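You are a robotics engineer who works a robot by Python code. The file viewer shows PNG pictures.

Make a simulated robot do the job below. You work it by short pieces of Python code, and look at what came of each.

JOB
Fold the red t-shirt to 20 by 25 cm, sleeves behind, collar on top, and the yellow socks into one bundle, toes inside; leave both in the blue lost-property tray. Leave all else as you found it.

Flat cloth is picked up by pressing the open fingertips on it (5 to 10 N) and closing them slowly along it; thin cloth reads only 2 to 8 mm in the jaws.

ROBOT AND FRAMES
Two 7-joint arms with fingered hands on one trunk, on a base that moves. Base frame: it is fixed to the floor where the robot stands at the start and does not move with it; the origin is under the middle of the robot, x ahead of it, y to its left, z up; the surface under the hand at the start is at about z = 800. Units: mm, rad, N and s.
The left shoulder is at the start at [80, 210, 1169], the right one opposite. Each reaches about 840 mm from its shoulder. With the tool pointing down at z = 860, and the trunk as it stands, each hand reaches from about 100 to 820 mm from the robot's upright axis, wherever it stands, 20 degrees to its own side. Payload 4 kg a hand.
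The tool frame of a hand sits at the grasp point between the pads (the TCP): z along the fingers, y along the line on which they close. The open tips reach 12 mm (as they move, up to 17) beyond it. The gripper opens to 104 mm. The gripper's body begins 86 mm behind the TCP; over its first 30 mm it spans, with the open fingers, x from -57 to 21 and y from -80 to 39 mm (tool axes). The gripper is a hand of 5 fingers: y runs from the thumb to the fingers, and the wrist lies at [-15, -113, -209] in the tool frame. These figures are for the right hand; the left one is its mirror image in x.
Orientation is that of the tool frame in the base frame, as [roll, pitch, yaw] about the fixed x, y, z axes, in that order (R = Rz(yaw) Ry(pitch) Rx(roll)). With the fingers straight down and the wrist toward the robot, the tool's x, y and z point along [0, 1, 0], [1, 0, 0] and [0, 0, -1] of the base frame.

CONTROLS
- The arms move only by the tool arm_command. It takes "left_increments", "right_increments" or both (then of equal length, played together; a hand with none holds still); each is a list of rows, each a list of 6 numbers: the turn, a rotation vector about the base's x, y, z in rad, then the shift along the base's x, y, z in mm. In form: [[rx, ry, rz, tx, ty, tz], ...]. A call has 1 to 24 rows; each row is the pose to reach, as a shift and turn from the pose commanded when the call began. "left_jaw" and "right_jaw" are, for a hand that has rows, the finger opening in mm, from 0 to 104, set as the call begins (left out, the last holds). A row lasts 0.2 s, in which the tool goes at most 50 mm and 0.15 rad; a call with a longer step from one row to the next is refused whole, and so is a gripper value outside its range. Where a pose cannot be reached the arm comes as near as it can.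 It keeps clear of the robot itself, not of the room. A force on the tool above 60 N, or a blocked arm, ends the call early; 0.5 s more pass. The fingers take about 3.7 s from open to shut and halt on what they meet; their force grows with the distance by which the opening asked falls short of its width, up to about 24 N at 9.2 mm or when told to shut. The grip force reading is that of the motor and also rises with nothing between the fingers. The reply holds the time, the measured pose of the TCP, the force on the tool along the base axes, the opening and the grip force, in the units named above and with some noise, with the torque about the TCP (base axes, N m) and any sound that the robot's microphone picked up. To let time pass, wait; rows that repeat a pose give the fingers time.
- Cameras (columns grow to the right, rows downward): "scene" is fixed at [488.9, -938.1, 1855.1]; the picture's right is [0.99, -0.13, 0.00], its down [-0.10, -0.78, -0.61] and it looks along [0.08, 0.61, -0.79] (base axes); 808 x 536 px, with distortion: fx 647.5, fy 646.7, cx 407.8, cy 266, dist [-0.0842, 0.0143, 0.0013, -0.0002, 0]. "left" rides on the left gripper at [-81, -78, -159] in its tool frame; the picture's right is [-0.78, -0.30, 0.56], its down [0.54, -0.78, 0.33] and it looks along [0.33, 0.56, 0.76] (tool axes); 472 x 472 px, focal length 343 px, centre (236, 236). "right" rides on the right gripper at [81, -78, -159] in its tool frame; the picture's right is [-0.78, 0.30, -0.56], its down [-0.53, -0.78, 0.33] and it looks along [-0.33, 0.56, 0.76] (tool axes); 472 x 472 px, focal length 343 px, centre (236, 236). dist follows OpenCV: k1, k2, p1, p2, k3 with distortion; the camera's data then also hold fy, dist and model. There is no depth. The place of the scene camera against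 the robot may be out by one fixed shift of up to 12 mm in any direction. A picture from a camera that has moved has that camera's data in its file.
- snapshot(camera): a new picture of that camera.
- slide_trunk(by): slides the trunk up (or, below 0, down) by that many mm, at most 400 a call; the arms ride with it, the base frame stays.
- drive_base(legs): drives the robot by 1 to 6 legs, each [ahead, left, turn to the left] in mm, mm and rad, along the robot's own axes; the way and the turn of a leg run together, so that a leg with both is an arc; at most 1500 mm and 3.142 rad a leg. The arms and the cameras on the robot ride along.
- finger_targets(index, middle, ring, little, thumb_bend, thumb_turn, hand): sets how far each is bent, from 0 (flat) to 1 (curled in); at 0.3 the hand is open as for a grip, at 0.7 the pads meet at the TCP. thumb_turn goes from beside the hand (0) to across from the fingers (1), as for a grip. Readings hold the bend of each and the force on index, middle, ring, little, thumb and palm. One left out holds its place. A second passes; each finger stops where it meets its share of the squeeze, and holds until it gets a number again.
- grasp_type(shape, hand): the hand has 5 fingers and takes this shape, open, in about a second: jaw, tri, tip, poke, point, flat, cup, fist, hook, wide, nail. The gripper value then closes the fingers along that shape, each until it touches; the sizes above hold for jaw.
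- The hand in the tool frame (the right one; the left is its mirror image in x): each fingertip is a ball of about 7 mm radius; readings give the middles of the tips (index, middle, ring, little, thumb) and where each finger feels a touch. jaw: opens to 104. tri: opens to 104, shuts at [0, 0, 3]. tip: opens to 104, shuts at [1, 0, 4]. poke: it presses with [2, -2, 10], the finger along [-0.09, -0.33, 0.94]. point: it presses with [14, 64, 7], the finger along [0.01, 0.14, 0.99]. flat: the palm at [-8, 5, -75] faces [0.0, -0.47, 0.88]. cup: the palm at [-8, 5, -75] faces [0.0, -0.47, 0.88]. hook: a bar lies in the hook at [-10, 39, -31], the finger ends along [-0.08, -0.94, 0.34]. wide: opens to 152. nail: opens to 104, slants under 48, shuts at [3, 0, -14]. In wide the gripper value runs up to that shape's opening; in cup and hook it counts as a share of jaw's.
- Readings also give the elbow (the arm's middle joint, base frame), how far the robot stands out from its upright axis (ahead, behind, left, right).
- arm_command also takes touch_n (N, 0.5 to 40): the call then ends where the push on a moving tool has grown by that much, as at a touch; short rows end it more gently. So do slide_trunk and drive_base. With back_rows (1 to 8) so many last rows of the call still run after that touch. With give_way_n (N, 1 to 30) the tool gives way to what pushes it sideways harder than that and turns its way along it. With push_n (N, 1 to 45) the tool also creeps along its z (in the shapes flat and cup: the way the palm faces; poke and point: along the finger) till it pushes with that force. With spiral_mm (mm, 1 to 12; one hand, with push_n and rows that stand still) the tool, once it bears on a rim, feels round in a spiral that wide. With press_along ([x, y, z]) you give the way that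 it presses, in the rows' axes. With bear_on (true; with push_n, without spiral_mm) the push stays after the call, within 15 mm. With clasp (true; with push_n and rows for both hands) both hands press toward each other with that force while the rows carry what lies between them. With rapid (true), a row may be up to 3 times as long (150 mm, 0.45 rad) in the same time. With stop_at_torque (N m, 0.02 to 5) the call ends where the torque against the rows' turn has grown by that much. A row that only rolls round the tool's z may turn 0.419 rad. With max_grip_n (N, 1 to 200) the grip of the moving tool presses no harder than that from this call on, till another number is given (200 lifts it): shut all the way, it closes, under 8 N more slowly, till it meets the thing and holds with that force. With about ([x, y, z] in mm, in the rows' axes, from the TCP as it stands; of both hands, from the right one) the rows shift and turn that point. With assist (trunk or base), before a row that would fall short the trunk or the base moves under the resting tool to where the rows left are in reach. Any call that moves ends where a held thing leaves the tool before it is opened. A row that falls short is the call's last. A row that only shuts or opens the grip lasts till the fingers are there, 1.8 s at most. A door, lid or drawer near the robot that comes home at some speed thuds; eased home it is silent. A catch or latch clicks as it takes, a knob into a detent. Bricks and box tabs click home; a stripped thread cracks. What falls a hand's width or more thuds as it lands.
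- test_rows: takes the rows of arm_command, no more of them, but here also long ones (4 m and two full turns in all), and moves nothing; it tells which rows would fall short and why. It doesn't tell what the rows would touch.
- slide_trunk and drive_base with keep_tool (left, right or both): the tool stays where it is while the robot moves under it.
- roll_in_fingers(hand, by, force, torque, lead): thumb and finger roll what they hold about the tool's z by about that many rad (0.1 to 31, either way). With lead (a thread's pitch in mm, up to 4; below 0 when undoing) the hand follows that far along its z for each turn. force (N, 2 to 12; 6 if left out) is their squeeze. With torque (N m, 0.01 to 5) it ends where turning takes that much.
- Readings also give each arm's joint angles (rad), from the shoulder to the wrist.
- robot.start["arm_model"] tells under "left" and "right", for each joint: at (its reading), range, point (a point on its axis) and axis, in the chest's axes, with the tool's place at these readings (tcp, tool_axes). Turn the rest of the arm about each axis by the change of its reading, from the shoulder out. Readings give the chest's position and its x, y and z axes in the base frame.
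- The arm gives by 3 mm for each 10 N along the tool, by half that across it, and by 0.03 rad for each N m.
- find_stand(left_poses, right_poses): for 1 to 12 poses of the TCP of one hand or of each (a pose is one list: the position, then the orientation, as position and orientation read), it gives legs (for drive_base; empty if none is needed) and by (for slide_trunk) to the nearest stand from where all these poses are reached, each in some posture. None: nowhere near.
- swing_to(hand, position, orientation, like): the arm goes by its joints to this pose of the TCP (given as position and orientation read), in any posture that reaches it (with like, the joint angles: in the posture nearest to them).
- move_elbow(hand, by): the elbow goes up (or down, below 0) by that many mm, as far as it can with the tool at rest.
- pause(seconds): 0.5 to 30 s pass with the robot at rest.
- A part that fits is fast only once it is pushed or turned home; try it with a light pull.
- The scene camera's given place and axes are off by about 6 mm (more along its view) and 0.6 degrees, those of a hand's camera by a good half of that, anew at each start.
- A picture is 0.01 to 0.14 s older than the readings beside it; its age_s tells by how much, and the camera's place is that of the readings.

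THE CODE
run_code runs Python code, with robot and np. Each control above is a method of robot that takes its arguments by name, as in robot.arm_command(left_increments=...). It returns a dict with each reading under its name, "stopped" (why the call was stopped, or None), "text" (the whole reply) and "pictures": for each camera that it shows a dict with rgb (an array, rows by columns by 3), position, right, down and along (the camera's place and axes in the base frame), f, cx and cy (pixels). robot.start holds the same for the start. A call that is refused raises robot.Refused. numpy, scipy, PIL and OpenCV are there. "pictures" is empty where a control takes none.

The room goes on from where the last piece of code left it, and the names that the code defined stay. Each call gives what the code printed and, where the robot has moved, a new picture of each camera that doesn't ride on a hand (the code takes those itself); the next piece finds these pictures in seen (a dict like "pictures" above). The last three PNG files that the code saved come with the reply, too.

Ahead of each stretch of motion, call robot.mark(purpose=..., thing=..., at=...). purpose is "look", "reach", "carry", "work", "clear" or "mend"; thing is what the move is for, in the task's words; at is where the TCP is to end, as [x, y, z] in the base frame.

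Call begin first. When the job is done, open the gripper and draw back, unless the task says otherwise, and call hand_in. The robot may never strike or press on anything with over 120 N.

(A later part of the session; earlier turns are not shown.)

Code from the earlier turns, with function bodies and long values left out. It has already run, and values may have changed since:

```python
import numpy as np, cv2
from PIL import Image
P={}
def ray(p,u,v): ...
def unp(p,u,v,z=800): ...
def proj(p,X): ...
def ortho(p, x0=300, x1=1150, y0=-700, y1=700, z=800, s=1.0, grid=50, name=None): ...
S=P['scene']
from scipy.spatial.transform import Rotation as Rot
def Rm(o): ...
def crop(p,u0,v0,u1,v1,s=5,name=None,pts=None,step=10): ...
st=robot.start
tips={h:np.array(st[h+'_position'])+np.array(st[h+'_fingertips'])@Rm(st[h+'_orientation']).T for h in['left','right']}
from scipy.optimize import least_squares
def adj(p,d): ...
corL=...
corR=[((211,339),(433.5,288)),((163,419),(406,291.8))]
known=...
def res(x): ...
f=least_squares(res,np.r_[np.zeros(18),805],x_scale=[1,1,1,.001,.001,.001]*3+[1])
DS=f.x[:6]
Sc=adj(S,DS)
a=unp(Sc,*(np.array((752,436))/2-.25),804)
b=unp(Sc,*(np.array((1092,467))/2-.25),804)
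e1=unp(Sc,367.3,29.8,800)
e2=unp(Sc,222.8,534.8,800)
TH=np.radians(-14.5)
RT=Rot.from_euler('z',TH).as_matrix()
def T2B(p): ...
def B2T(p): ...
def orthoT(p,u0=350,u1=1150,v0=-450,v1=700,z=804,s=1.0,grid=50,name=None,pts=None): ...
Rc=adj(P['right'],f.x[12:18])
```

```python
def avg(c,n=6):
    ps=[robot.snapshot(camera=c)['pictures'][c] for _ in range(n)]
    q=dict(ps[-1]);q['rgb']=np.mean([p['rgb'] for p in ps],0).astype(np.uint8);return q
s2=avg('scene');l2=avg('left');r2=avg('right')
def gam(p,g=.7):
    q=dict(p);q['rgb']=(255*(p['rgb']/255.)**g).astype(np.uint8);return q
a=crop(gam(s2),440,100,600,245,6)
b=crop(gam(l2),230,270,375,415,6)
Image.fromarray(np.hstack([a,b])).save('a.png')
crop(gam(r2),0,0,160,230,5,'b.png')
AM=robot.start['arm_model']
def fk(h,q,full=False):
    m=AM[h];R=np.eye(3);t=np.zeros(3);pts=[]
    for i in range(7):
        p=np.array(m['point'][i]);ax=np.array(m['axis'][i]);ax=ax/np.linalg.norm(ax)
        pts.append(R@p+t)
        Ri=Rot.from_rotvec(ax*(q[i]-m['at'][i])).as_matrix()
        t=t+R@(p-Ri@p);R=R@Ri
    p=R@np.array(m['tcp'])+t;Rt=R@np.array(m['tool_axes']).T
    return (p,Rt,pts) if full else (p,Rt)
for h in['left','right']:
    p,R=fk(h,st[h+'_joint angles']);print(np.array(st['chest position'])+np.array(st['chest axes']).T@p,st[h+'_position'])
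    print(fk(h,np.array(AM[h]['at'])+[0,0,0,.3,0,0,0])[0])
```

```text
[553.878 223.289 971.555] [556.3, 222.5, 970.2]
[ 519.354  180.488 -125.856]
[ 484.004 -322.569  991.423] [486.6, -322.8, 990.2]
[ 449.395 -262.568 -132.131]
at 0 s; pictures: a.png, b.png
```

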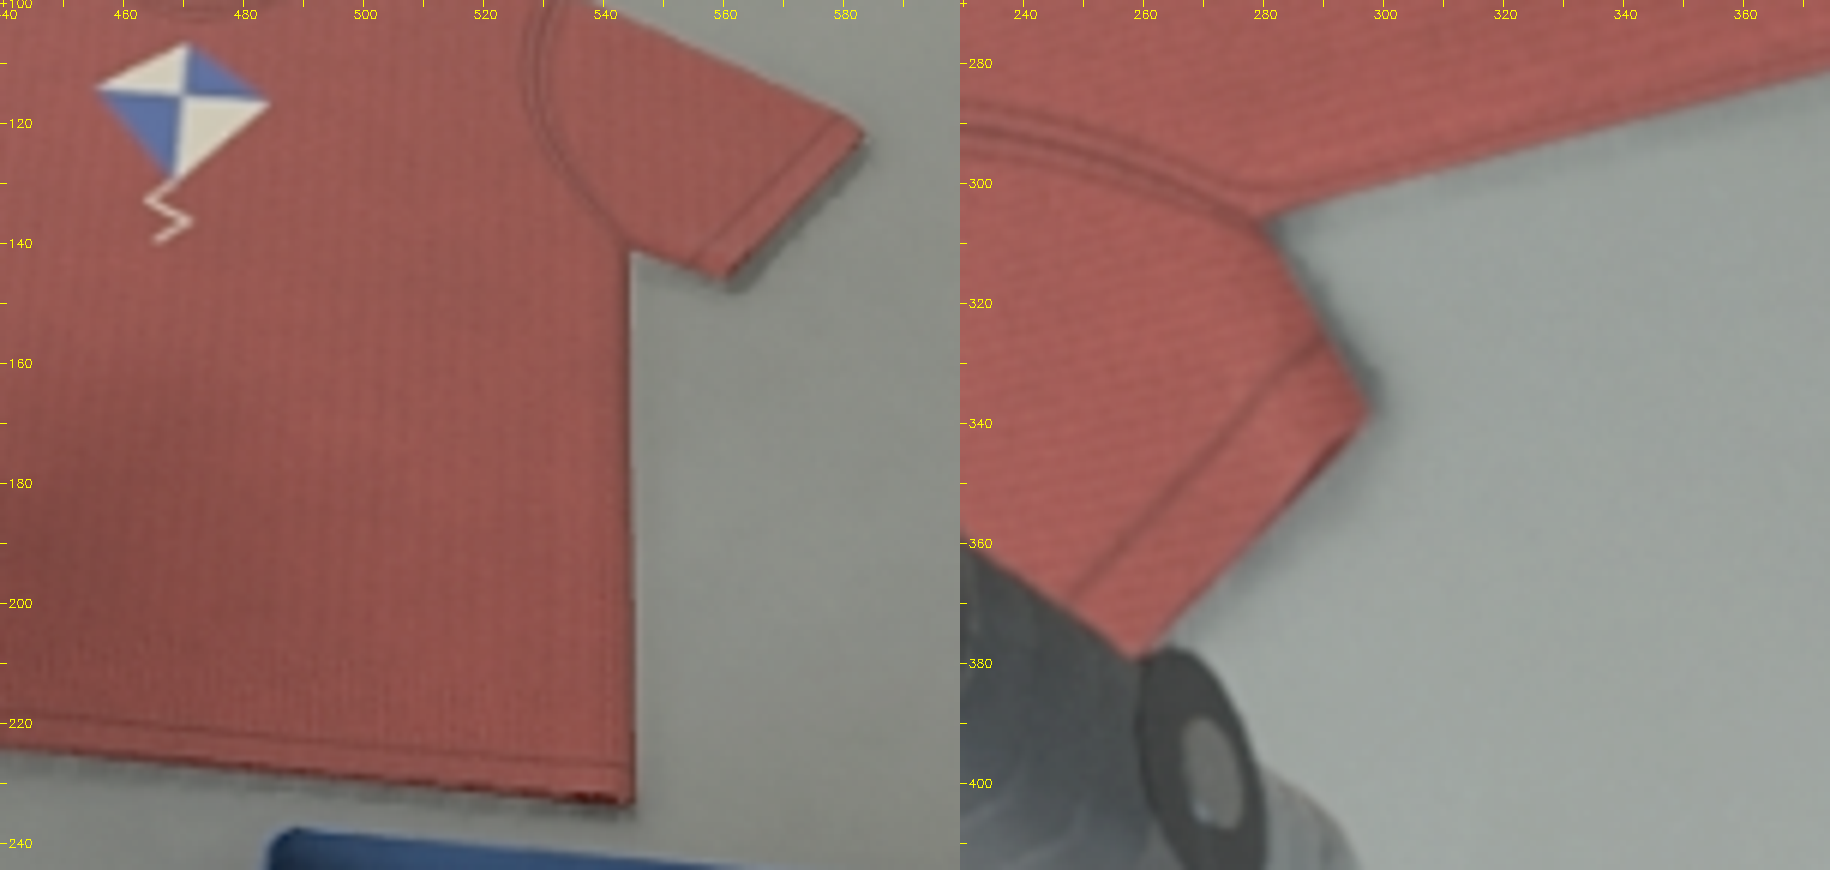

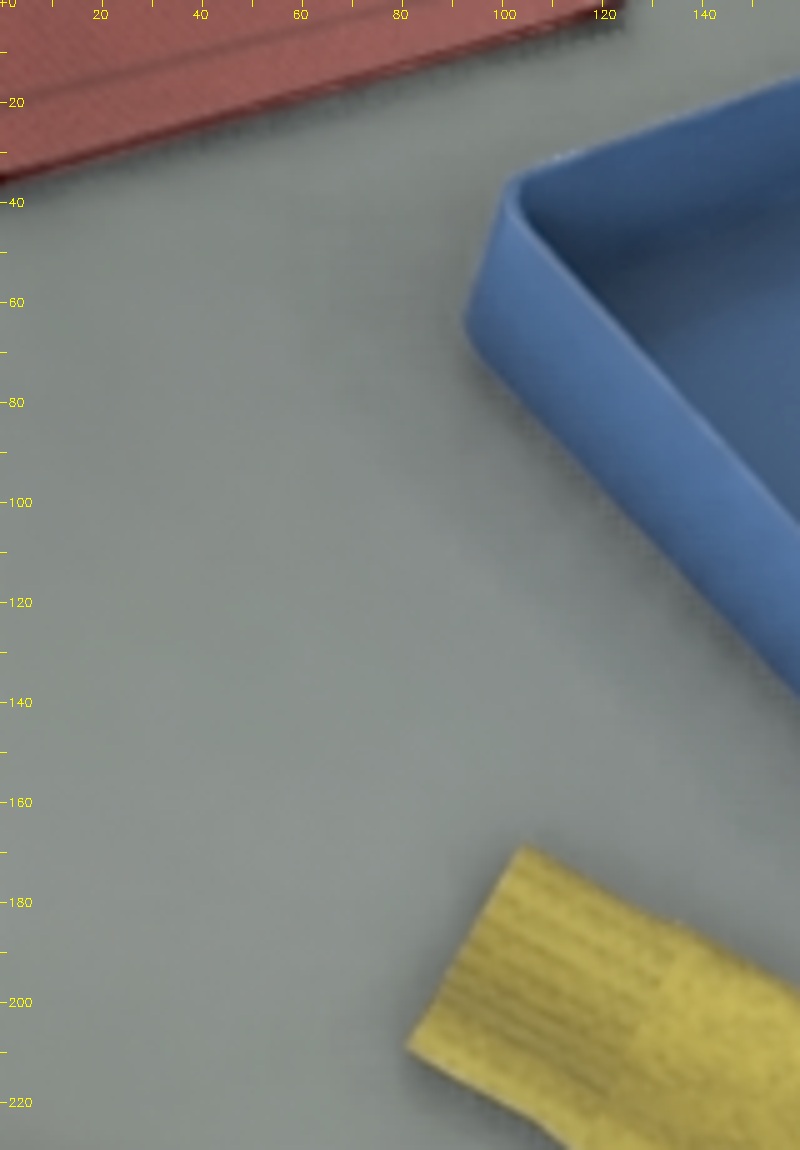

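```python
TH=np.radians(-14.6);RT=Rot.from_euler('z',TH).as_matrix()
R0=np.array([[0,1,0],[1,0,0],[0,0,-1.]]).T
def ori(tilt=0,yaw=0,roll=0):
    return RT@Rot.from_euler('z',yaw,degrees=True).as_matrix()@Rot.from_euler('y',-tilt,degrees=True).as_matrix()@Rot.from_euler('x',roll,degrees=True).as_matrix()@R0
last=dict(robot.start)
def upd(r,show=True):
    global last
    last={**last,**{k:v for k,v in r.items() if k!='pictures'}}
    if show: rep()
    return r
def rep():
    r=last
    print('t',r['clock'],'stopped',r['stopped'], 'base',B2T(list(r['robot x, y, heading'][:2])+[0])[:2].round(),round(np.degrees(r['robot x, y, heading'][2]-TH),1),'chest z',r['chest position'][2])
    for h in['left','right']:
        R=RT.T@Rm(r[h+'_orientation'])
        print(' ',h,B2T(r[h+'_position']).round(1),'z',R[:,2].round(2),'y',R[:,1].round(2),'F',B2T(r[h+'_force']).round(1),'w',r[h+'_width'],'g',r[h+'_grasp_force'],r[h+'_finger forces'],'elb',B2T(r[h+'_elbow']).round())
def leg_to(u,v,hd=0):
    x,y,th=last['robot x, y, heading'];t=T2B([u,v,0])[:2]-[x,y]
    d=TH+np.radians(hd)-th
    c,s=np.cos(-th),np.sin(-th);t=np.array([c*t[0]-s*t[1],s*t[0]+c*t[1]])
    if abs(d)>1e-4:
        M=np.array([[np.sin(d),-(1-np.cos(d))],[1-np.cos(d),np.sin(d)]])/d
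        t=np.linalg.solve(M,t)
    return [float(t[0]),float(t[1]),float(d)]
def ik(h,p,R,q0,base=None,cz=None):
    # p in table axes, R in base axes
    u,v,hd=base;Rb=RT@Rot.from_euler('z',hd,degrees=True).as_matrix()
    c=T2B([u,v,cz]);pc=Rb.T@(T2B(p)-c);Rc_=Rb.T@R
    lo,hi=np.array(AM[h]['range']).T
    def r(q):
        a,b=fk(h,q);return np.r_[a-pc,200*Rot.from_matrix(b@Rc_.T).as_rotvec(),1.0*(q-q0)]
    s=least_squares(r,np.clip(q0,lo+.06,hi-.06),bounds=(lo+.05,hi-.05))
    pts=fk(h,s.x,True)[2]
    return s.x,np.linalg.norm(s.fun[:6]),B2T(c+Rb@pts[3])
for h,v in(('left',565),('right',140)):
    q=np.array(st[h+'_joint angles'])
    for p,t in(((605,v,815),0),((590,v,1000),10),((570,v,1200),25),((845,v,1010),25),((670,v,820),38)):
        q,e,el=ik(h,p,ori(t),q,(50,352,0),1169);print(h,p,q.round(2),round(e,1),el.round())
print(unp(Sc,100,123,0))
lg=leg_to(50,352);print(lg)
robot.mark(purpose='reach',thing='red t-shirt',at=list(T2B([605,565,815])))
r=upd(robot.drive_base(legs=[lg]));print(r['text'])
```

```text
left (605, 565, 815) [ 0.66  0.52 -0.84  1.59  0.25 -1.3   0.25] 0.0 [228. 658. 903.]
left (590, 565, 1000) [ 0.61  0.81 -0.7   1.9   0.38 -1.67  0.36] 0.0 [290. 691. 952.]
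left (570, 565, 1200) [ 0.51  1.29 -0.44  1.94  0.56 -1.92  0.45] 0.0 [ 370.  709. 1070.]
left (845, 565, 1010) [ 0.28  1.17 -0.61  0.87  0.35 -0.85  0.26] 0.0 [ 384.  647. 1038.]
left (670, 565, 820) [ 0.49  0.18 -0.51  1.5   0.03 -0.34  0.06] 0.0 [155. 588. 871.]
right (605, 140, 815) [ 0.84  0.68 -1.18  1.59  0.38 -1.24  0.44] 0.0 [237.  -6. 932.]
right (590, 140, 1000) [ 0.79  0.97 -0.97  1.9   0.54 -1.58  0.55] 0.0 [285. -40. 990.]
right (570, 140, 1200) [ 0.7   1.4  -0.63  1.94  0.75 -1.79  0.63] 0.0 [ 344.  -56. 1104.]
right (845, 140, 1010) [ 0.36  1.24 -0.86  0.87  0.49 -0.8   0.39] 0.0 [ 384.   30. 1060.]
right (670, 140, 820) [ 0.66  0.2  -0.71  1.49 -0.04 -0.34  0.17] 0.0 [155. 105. 872.]
[-583.075 1426.009    0.   ]
[96.75038651751554, 341.23396898506167, -0.25381807079117213]
t 2.7 stopped None base [ 49. 347.] 0.6 chest z 1168.4
  left [602.2 579.9 969.8] z [-0. -0. -1.] y [ 1.    0.01 -0.  ] F [ 1.3 -0.2  0.8] w 103.6 g 0.0 [0.1, 0.0, 0.1, 0.0, 0.1, 0.0] elb [302. 697. 966.]
  right [537.8  33.7 990. ] z [-0. -0. -1.] y [ 1.    0.01 -0.  ] F [0.2 0.1 0.8] w 103.6 g 0.1 [0.1, 0.0, 0.0, 0.1, 0.1, 0.0] elb [229. -80. 992.]
clock: 2.7
left_position: [728.9, 409.4, 969.8]
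left_orientation: [-3.14, 0.0, 1.325]
left_force: [1.2, -0.5, 0.8]
left_wrist_torque: [0.11, 0.23, 0.11]
left_width: 103.6
left_grasp_force: 0.0
left_shape: jaw
left_bend: [0.3, 0.3, 0.3, 0.3, 0.3, 0.97]
left_finger forces: [0.1, 0.0, 0.1, 0.0, 0.1, 0.0]
left_fingertips: [[-6.5, 58.3, 3.1], [10.8, 59.2, 4.2], [27.1, 60.0, -0.4], [43.8, 57.2, -18.8], [-0.3, -59.7, 2.2]]
left_joint angles: [0.583, 0.881, -0.695, 1.717, 0.466, -1.717, 0.333]
left_elbow: [468.0, 598.0, 966.0]
right_position: [528.9, -102.9, 990.0]
right_orientation: [-3.14, 0.0, 1.326]
right_force: [0.2, 0.1, 0.8]
right_wrist_torque: [-0.06, 0.06, 0.04]
right_width: 103.6
right_grasp_force: 0.1
right_shape: jaw
right_bend: [0.3, 0.3, 0.3, 0.3, 0.3, 0.97]
right_finger forces: [0.1, 0.0, 0.0, 0.1, 0.1, 0.0]
right_fingertips: [[5.8, 57.4, 3.1], [-11.8, 59.2, 4.5], [-28.0, 59.1, -0.3], [-42.6, 57.4, -19.0], [0.0, -58.7, 2.2]]
right_joint angles: [1.1, 0.984, -0.89, 1.892, 0.836, -1.691, 0.279]
right_elbow: [201.0, -135.0, 992.0]
trunk travel left (down, up): [-544.0, 296.0]
robot x, y, heading: [135.1, 323.9, -0.245]
stands out: [630.0, 270.0, 410.0, 510.0]
chest position: [137.9, 327.2, 1168.4]
chest axes: [[0.9702, -0.2423, -0.0028], [0.2423, 0.9702, -0.0001], [0.0028, -0.0006, 1.0]]
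at 3 s; pictures: scene
```

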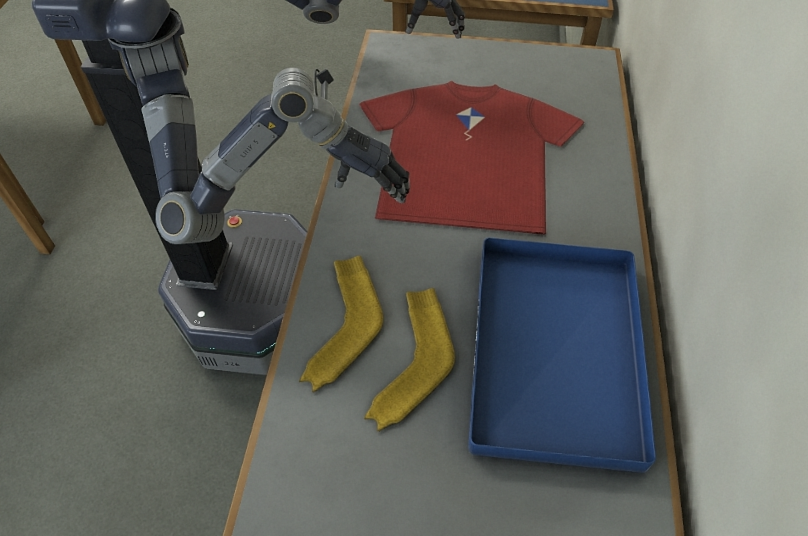

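```python
from scipy.spatial.transform import Slerp
from scipy.interpolate import PchipInterpolator
def cur(h): return B2T(last[h+'_position']),Rm(last[h+'_orientation'])
CMD={}
def base_pose(h):
    p,R=cur(h)
    if h in CMD and np.linalg.norm(CMD[h][0]-p)<4: return CMD[h]
    return p,R
def build(paths,n=None,speed=35,ease=True,wrot=0.11):
    # paths: hand -> list of (pos in table axes, R or None); all of equal length
    W={}
    for h,wp in paths.items():
        p,R=base_pose(h);ps=[p];Rs=[R]
        for q,Rq in wp: ps.append(np.array(q,float));Rs.append(Rs[-1] if Rq is None else Rq)
        W[h]=(np.array(ps),Rot.from_matrix(Rs))
    seg=np.max([np.maximum(np.linalg.norm(np.diff(ps,axis=0),axis=1)/speed,(Rs[1:]*Rs[:-1].inv()).magnitude()/wrot) for ps,Rs in W.values()],0)+1e-3
    s=np.r_[0,np.cumsum(seg)];tot=s[-1]
    if n is None: n=int(np.ceil(tot))+(2 if ease else 0)
    t=np.arange(1,n+1)/n
    if ease and n>=5:
        w=np.ones(n);w[0]=w[-1]=.35;w[1]=w[-2]=.75;t=np.cumsum(w)/w.sum()
    t=np.clip(t*tot,0,tot);out={};end={}
    for h,(ps,Rs) in W.items():
        pp=PchipInterpolator(s,ps)(t) if len(s)>2 else ps[0]+np.outer(t/tot,ps[1]-ps[0])
        rr=(Slerp(s,Rs)(t)*Rs[0].inv()).as_rotvec()
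        out[h+'_increments']=np.c_[rr,T2B(pp-ps[0])].round(4).tolist();end[h]=(ps[-1],Rs[-1].as_matrix())
    return out,end
def move(paths,n=None,speed=35,ease=True,hold=0,test=False,show=True,wrot=0.11,**kw):
    rows,end=build(paths,n,speed,ease,wrot)
    for k in rows: rows[k]+=[rows[k][-1]]*hold
    if test:
        print(len(list(rows.values())[0]),'rows:',robot.test_rows(**rows)['text']);return
    r=robot.arm_command(**rows,**kw);upd(r,show)
    for h in end:
        if r['stopped'] or 'push_n' in kw: CMD.pop(h,None)
        else: CMD[h]=end[h]
    extra=[l for l in r['text'].split('\n') if not l.startswith(('left_','right_','clock','trunk travel','robot x','stands out','chest'))]
    if extra: print(extra)
    return r
DC={'scene':DS,'left':None,'right':None}
def snap(c,n=3):
    p=avg(c,n)
    return adj(p,DS) if c=='scene' else p
def hands(name='h.png',s=2):
    ims=[np.array(Image.fromarray(gam(snap(c,2),.8)['rgb']).resize((472*s,472*s),Image.BICUBIC)) for c in('left','right')]
    Image.fromarray(np.hstack(ims)).save(name)
robot.mark(purpose='reach',thing='red t-shirt',at=list(T2B([605,565,815])))
r=move({'left':[((605,565,850),ori())],'right':[((605,140,850),ori())]},left_jaw=60,right_jaw=60,speed=28)
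print(last['left_fingertips'],last['right_fingertips'])
l=snap('left');rr=snap('right')
a=orthoT(gam(l),450,800,350,700,s=2.4,pts=[(605,565)]);b=orthoT(gam(rr),450,800,0,350,s=2.4,pts=[(605,140)])
Image.fromarray(np.hstack([a,b])).save('a.png')
```

```text
t 5.5 stopped None base [ 49. 348.] 0.6 chest z 1168.5
  left [604.4 565.  850.4] z [-0. -0. -1.] y [ 1.  0. -0.] F [-2.   0.7  0.3] w 59.6 g 0.1 [0.0, 0.0, 0.0, 0.0, 0.0, 0.0] elb [243. 666. 912.]
  right [604.4 140.  851. ] z [ 0.  0. -1.] y [1. 0. 0.] F [ 1.1 -0.2  0.1] w 60.5 g 0.1 [0.0, 0.0, 0.0, 0.0, 0.0, 0.0] elb [250. -15. 942.]
["left joints allow a turn about the tool's z of: [2.793, -1.396]", "right joints allow a turn about the tool's z of: [1.222, -2.967]"]
[[-6.6, 37.0, 4.2], [11.8, 36.5, 3.8], [26.9, 38.8, -0.2], [41.9, 37.8, -13.0], [-0.4, -37.1, 2.9]] [[6.7, 36.1, 3.8], [-10.8, 36.7, 3.6], [-27.7, 37.4, -0.4], [-41.9, 40.8, -12.2], [-1.2, -38.1, 2.8]]
at 6 s; pictures: scene, a.png
```

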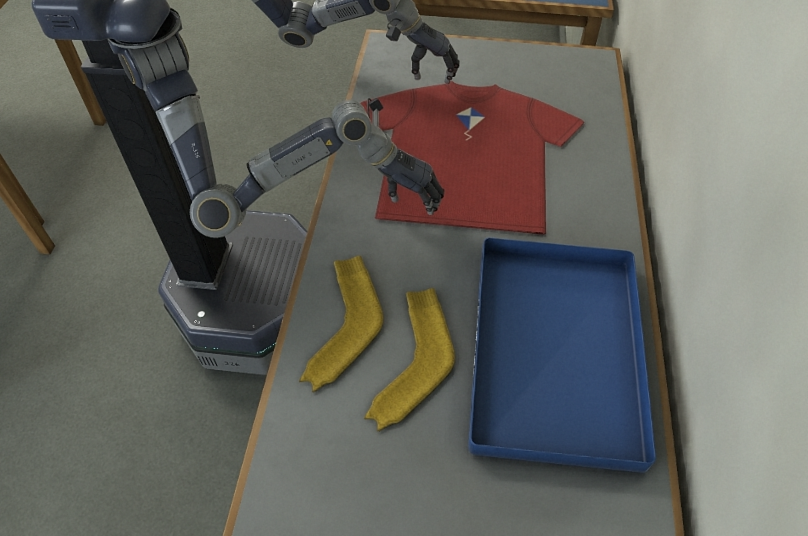

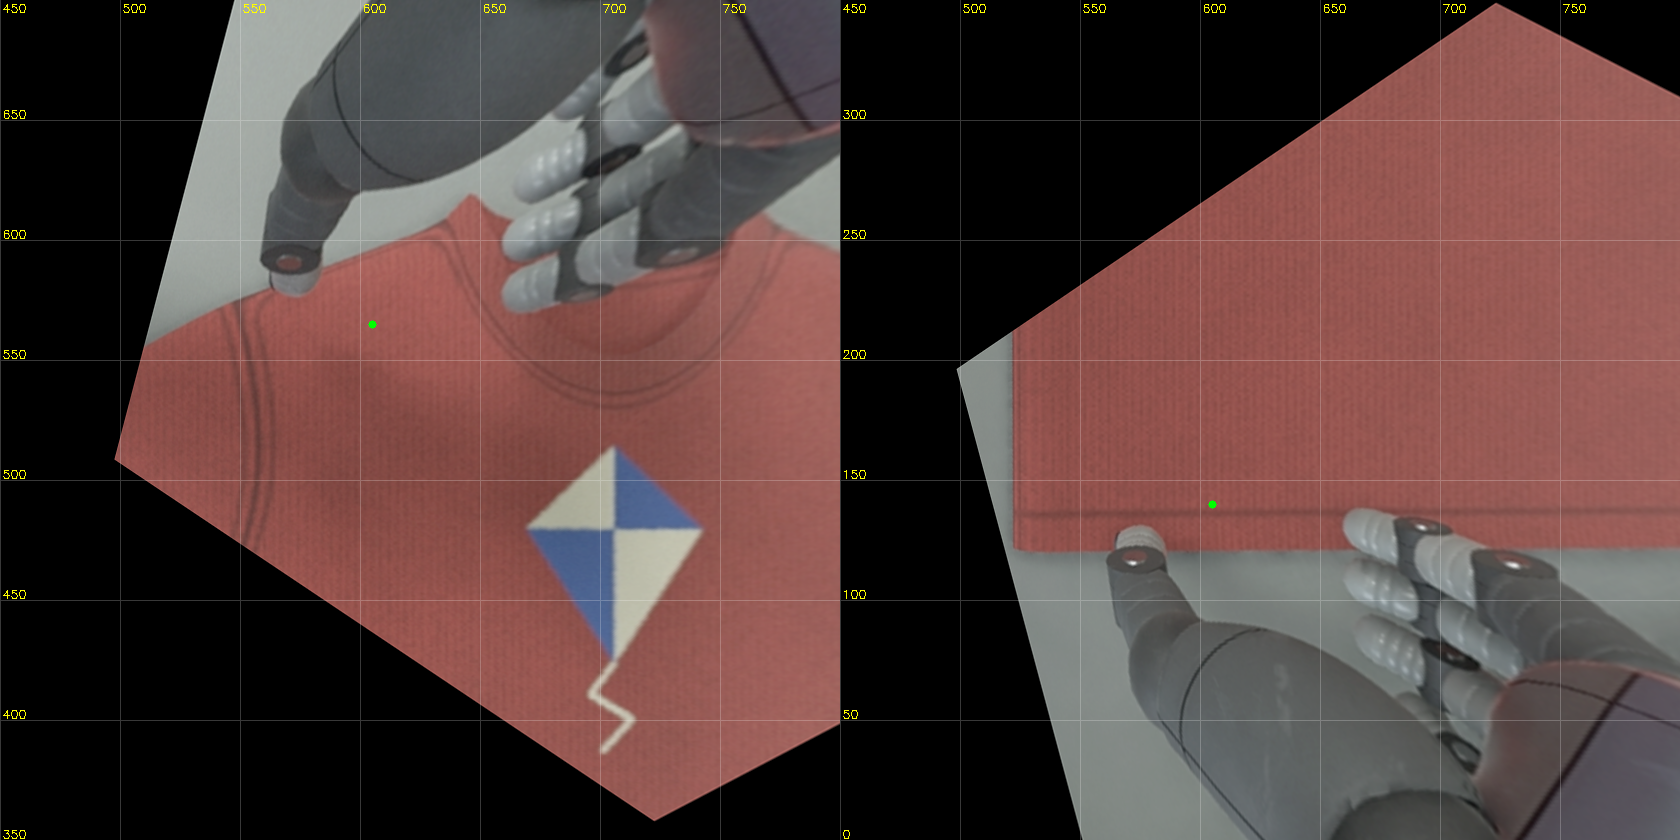

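```python
r=move({'left':[((604,560,824),None)],'right':[((604,143,824),None)]},n=3,ease=False,show=False)
r=move({'left':[((604,560,806),None)],'right':[((604,143,806),None)]},n=6,ease=False,touch_n=6)
hands()
```

```text
["left joints allow a turn about the tool's z of: [2.618, -2.793]", "right joints allow a turn about the tool's z of: [1.396, -2.967]"]
t 8.4 stopped stopped in row 6 (right hand): the force on the tool changed by as much as was asked; the commanded pose now lies on the row's line, as far along as the tool got base [ 49. 348.] 0.6 chest z 1168.3
  left [603.1 559.6 813.5] z [ 0.  0. -1.] y [1. 0. 0.] F [0.1 2.1 2.9] w 60.5 g 0.1 [0.1, 0.0, 0.0, 0.0, 0.1, 0.0] elb [225. 657. 901.]
  right [603.5 143.1 813.9] z [ 0.01  0.   -1.  ] y [1.   0.   0.01] F [-1.  -0.1  3.3] w 61.0 g 0.0 [0.1, 0.0, 0.1, 0.0, 0.1, 0.0] elb [234.  -6. 929.]
["left joints allow a turn about the tool's z of: [2.443, -2.793]", "right joints allow a turn about the tool's z of: [1.571, -2.618]", "stopped in row 6 (right hand): the force on the tool changed by as much as was asked; the commanded pose now lies on the row's line, as far along as the tool got"]
at 8 s; pictures: scene, h.png
```

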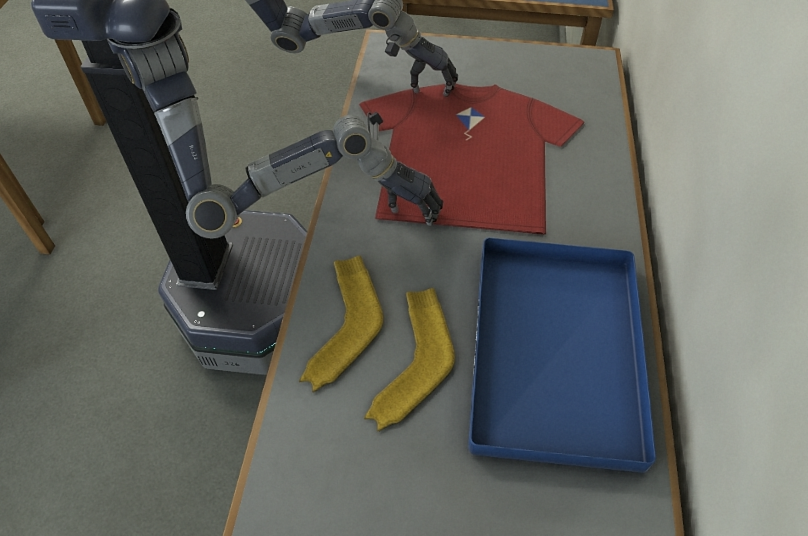

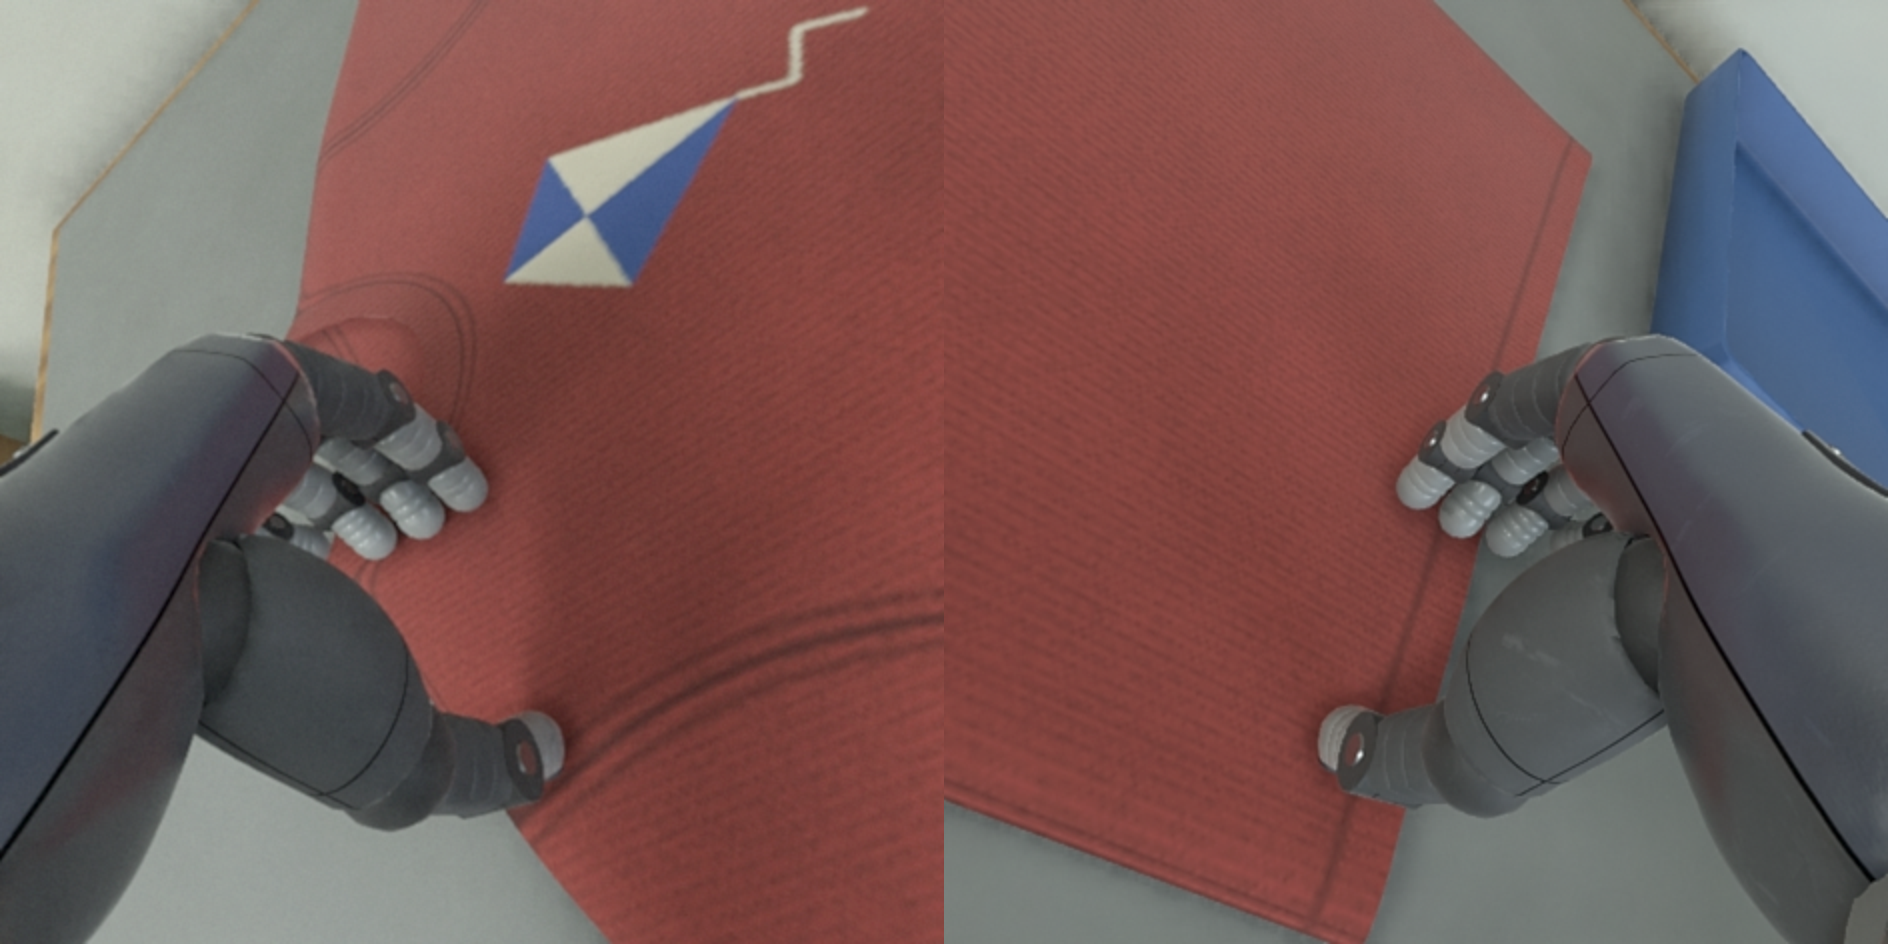

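```python
Z=[[0]*6]
def press(hs,n,rows=3,jaw=None,**kw):
    a={h+'_increments':Z*rows for h in hs}
    if jaw is not None: a.update({h+'_jaw':jaw for h in hs})
    r=robot.arm_command(**a,push_n=n,**kw);upd(r)
    for h in hs: CMD.pop(h,None)
    print([l for l in r['text'].split('\n') if not l.startswith(('left_','right_','clock','trunk travel','robot x','stands out','chest','left joints','right joints'))])
    return r
r=press(['left','right'],8,3)
r=press(['left','right'],8,13,jaw=0)
print(r['text'])
hands()
crop(gam(snap('scene')),330,40,610,260,5,'a.png')
```

```text
t 9.5 stopped None base [ 49. 348.] 0.6 chest z 1168.5
  left [602.9 559.9 813.1] z [ 0.01 -0.   -1.  ] y [ 1.   -0.    0.01] F [1.  1.8 6.5] w 60.2 g 0.0 [0.1, 0.0, 0.1, 0.0, 0.0, 0.1] elb [224. 657. 901.]
  right [602.9 142.8 813.5] z [ 0.01  0.   -1.  ] y [1.   0.   0.01] F [-0.1  0.9  7.7] w 59.9 g 0.0 [0.1, 0.0, 0.0, 0.1, 0.0, 0.0] elb [234.  -6. 929.]
[]
t 15.2 stopped None base [ 49. 348.] 0.6 chest z 1168.4
  left [602.3 560.6 813.5] z [ 0.  0. -1.] y [1. 0. 0.] F [0.5 1.  7.3] w 0.0 g 23.8 [0.0, 0.0, 0.0, 0.0, 0.0, 0.0] elb [225. 657. 901.]
  right [602.6 143.6 814.3] z [ 0.  0. -1.] y [1. 0. 0.] F [-0.6  1.9  8.5] w 0.0 g 23.4 [0.0, 0.0, 0.1, 0.0, 0.0, 0.0] elb [235.  -6. 929.]
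[]
clock: 15.2
left_position: [724.2, 390.7, 813.5]
left_orientation: [3.138, 0.0, 1.316]
left_force: [0.7, 0.9, 7.3]
left_mean force: [0.61, 0.81, 7.69]
left_wrist_torque: [-0.14, 0.24, -0.03]
left_width: 0.0
left_grasp_force: 23.8
left_shape: jaw
left_bend: [0.68, 0.71, 0.71, 0.72, 0.68, 1.0]
left_finger forces: [0.0, 0.0, 0.0, 0.0, 0.0, 0.0]
left_fingertips: [[-5.4, 3.9, 4.4], [11.0, 3.4, 4.0], [27.7, 1.0, 0.9], [42.5, 1.8, -12.6], [0.1, -13.6, 4.0]]
left_joint angles: [0.644, 0.515, -0.846, 1.597, 0.234, -1.299, 0.264]
left_elbow: [383.0, 579.0, 901.0]
right_position: [619.3, -12.9, 814.3]
right_orientation: [3.138, -0.004, 1.318]
right_force: [-0.1, 2.0, 8.5]
right_mean force: [0.07, 2.33, 7.79]
right_wrist_torque: [0.01, -0.1, -0.02]
right_width: 0.0
right_grasp_force: 23.4
right_shape: jaw
right_bend: [0.7, 0.71, 0.72, 0.72, 0.69, 1.0]
right_finger forces: [0.0, 0.0, 0.1, 0.0, 0.0, 0.0]
right_fingertips: [[6.7, 1.6, 4.1], [-12.1, 3.2, 4.3], [-27.0, 0.3, 1.5], [-41.5, 2.5, -11.7], [-0.9, -11.7, 3.8]]
right_joint angles: [0.86, 0.674, -1.194, 1.613, 0.37, -1.244, 0.452]
right_elbow: [226.0, -65.0, 929.0]
left joints allow a turn about the tool's z of: [2.443, -2.793]
right joints allow a turn about the tool's z of: [1.571, -2.618]
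trunk travel left (down, up): [-544.0, 296.0]
robot x, y, heading: [135.2, 324.0, -0.245]
stands out: [600.0, 270.0, 370.0, 430.0]
chest position: [135.8, 328.0, 1168.4]
chest axes: [[0.9702, -0.2424, -0.0008], [0.2424, 0.9702, -0.0003], [0.0008, 0.0, 1.0]]
at 15 s; pictures: scene, h.png, a.png
```

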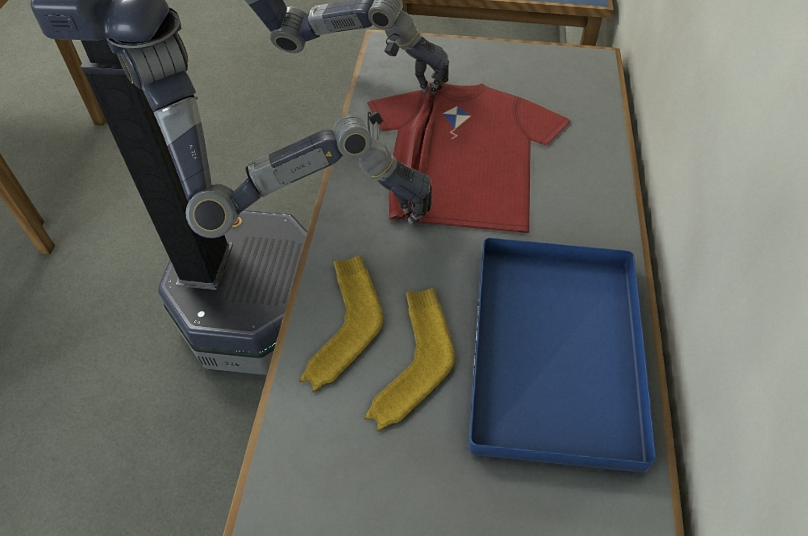

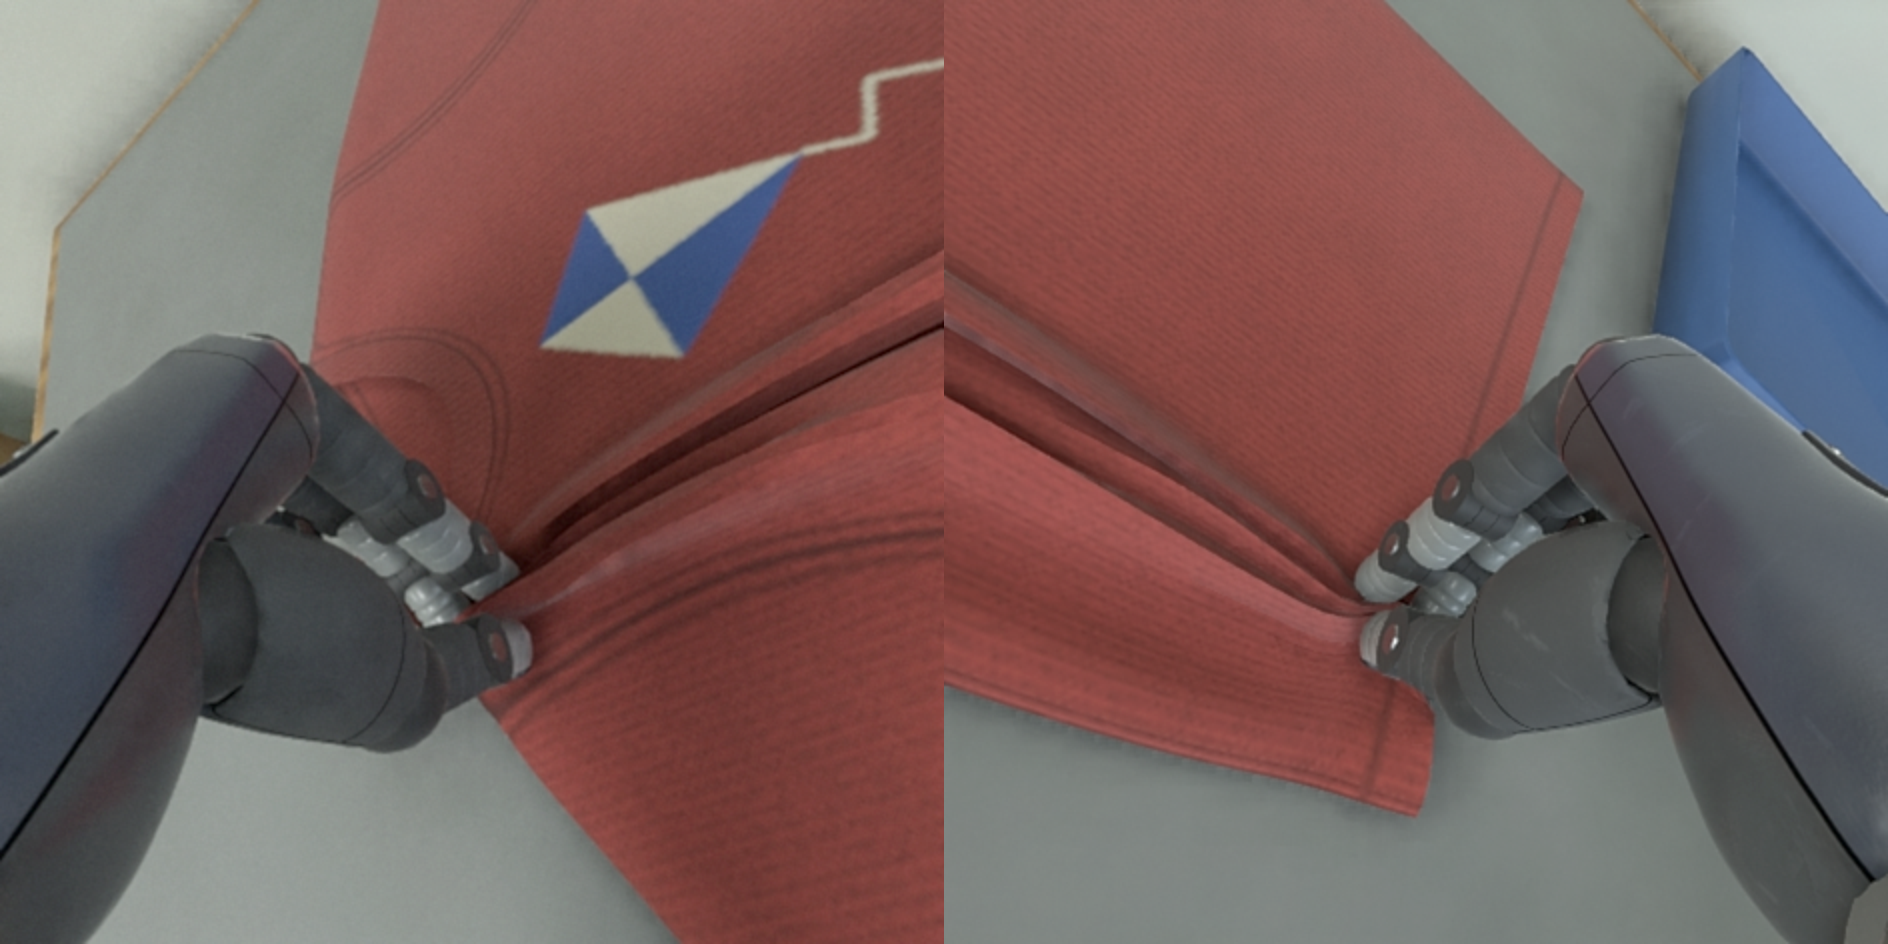

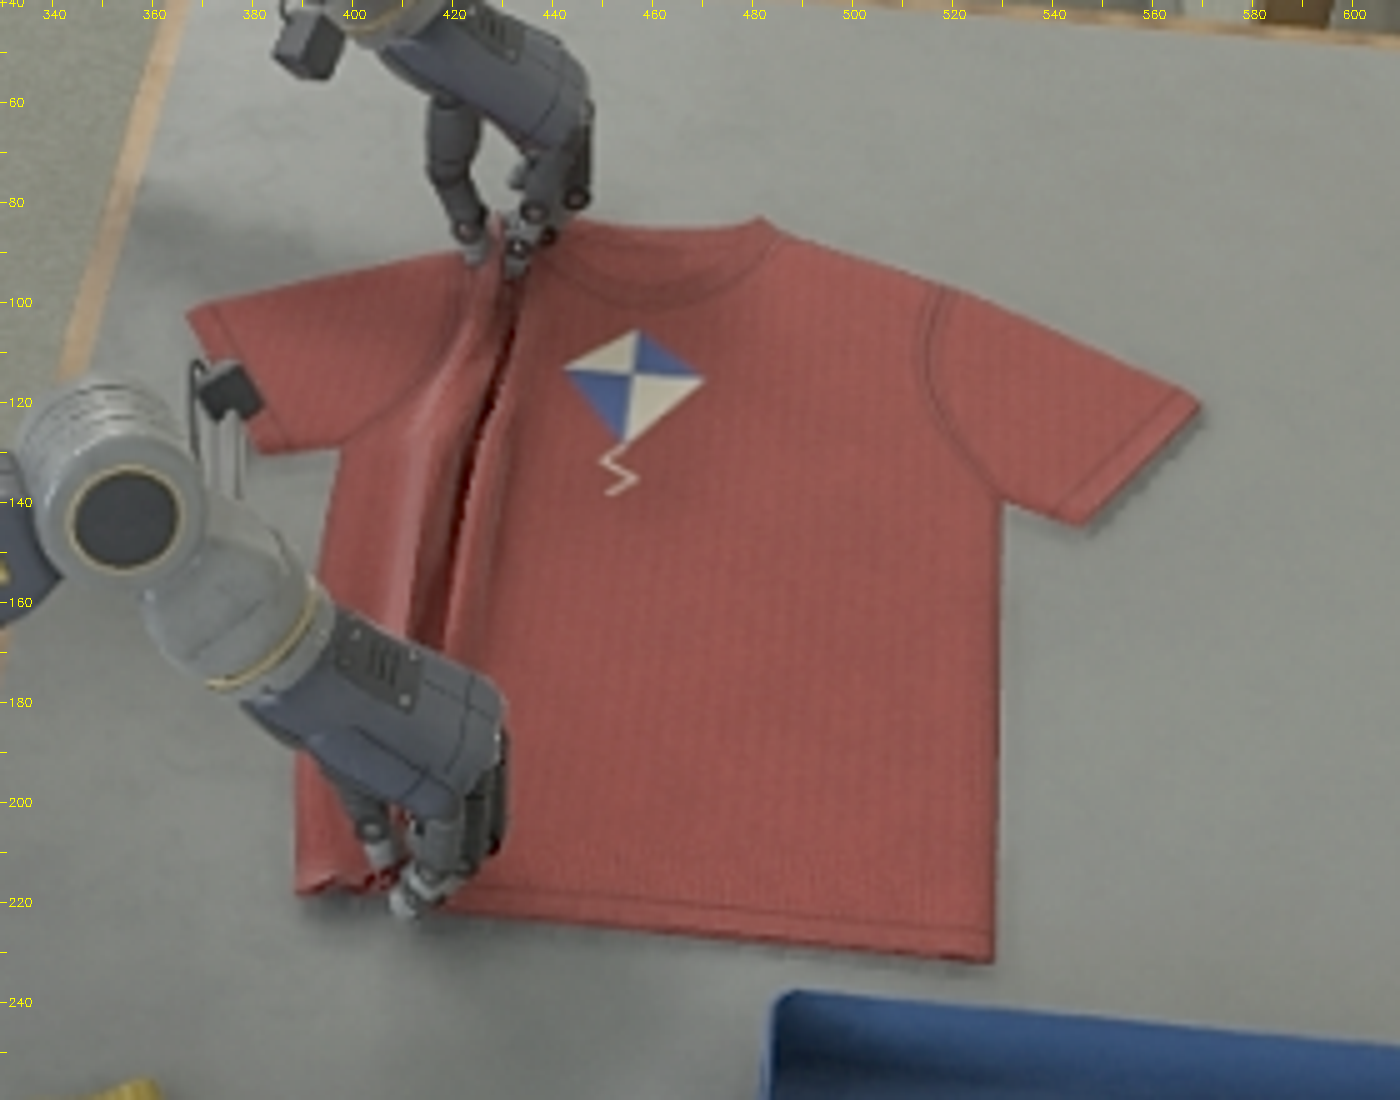

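```python
robot.mark(purpose='work',thing='red t-shirt',at=list(T2B([590,562,1200])))
r=move({'left':[((602,562,930),ori(5))],'right':[((602,142,930),ori(5))]},speed=18)
hands()
crop(gam(snap('scene')),330,0,610,260,4,'a.png')
```

```text
t 17.6 stopped None base [ 49. 348.] 0.6 chest z 1169.2
  left [602.4 560.9 926.3] z [ 0.08  0.   -1.  ] y [ 1.   -0.    0.08] F [-1.3 -0.9 -1. ] w 0.0 g 24.1 [0.1, 0.1, 0.0, 0.0, 0.1, 0.0] elb [266. 676. 929.]
  right [602.3 141.5 925.8] z [ 0.08 -0.   -1.  ] y [ 1.   -0.    0.08] F [-1.1  1.1 -1.2] w 0.0 g 24.3 [0.0, 0.0, 0.0, 0.1, 0.0, 0.0] elb [269. -27. 963.]
["left joints allow a turn about the tool's z of: [3.316, -1.047]", "right joints allow a turn about the tool's z of: [1.047, -3.316]"]
at 18 s; pictures: scene, h.png, a.png
```

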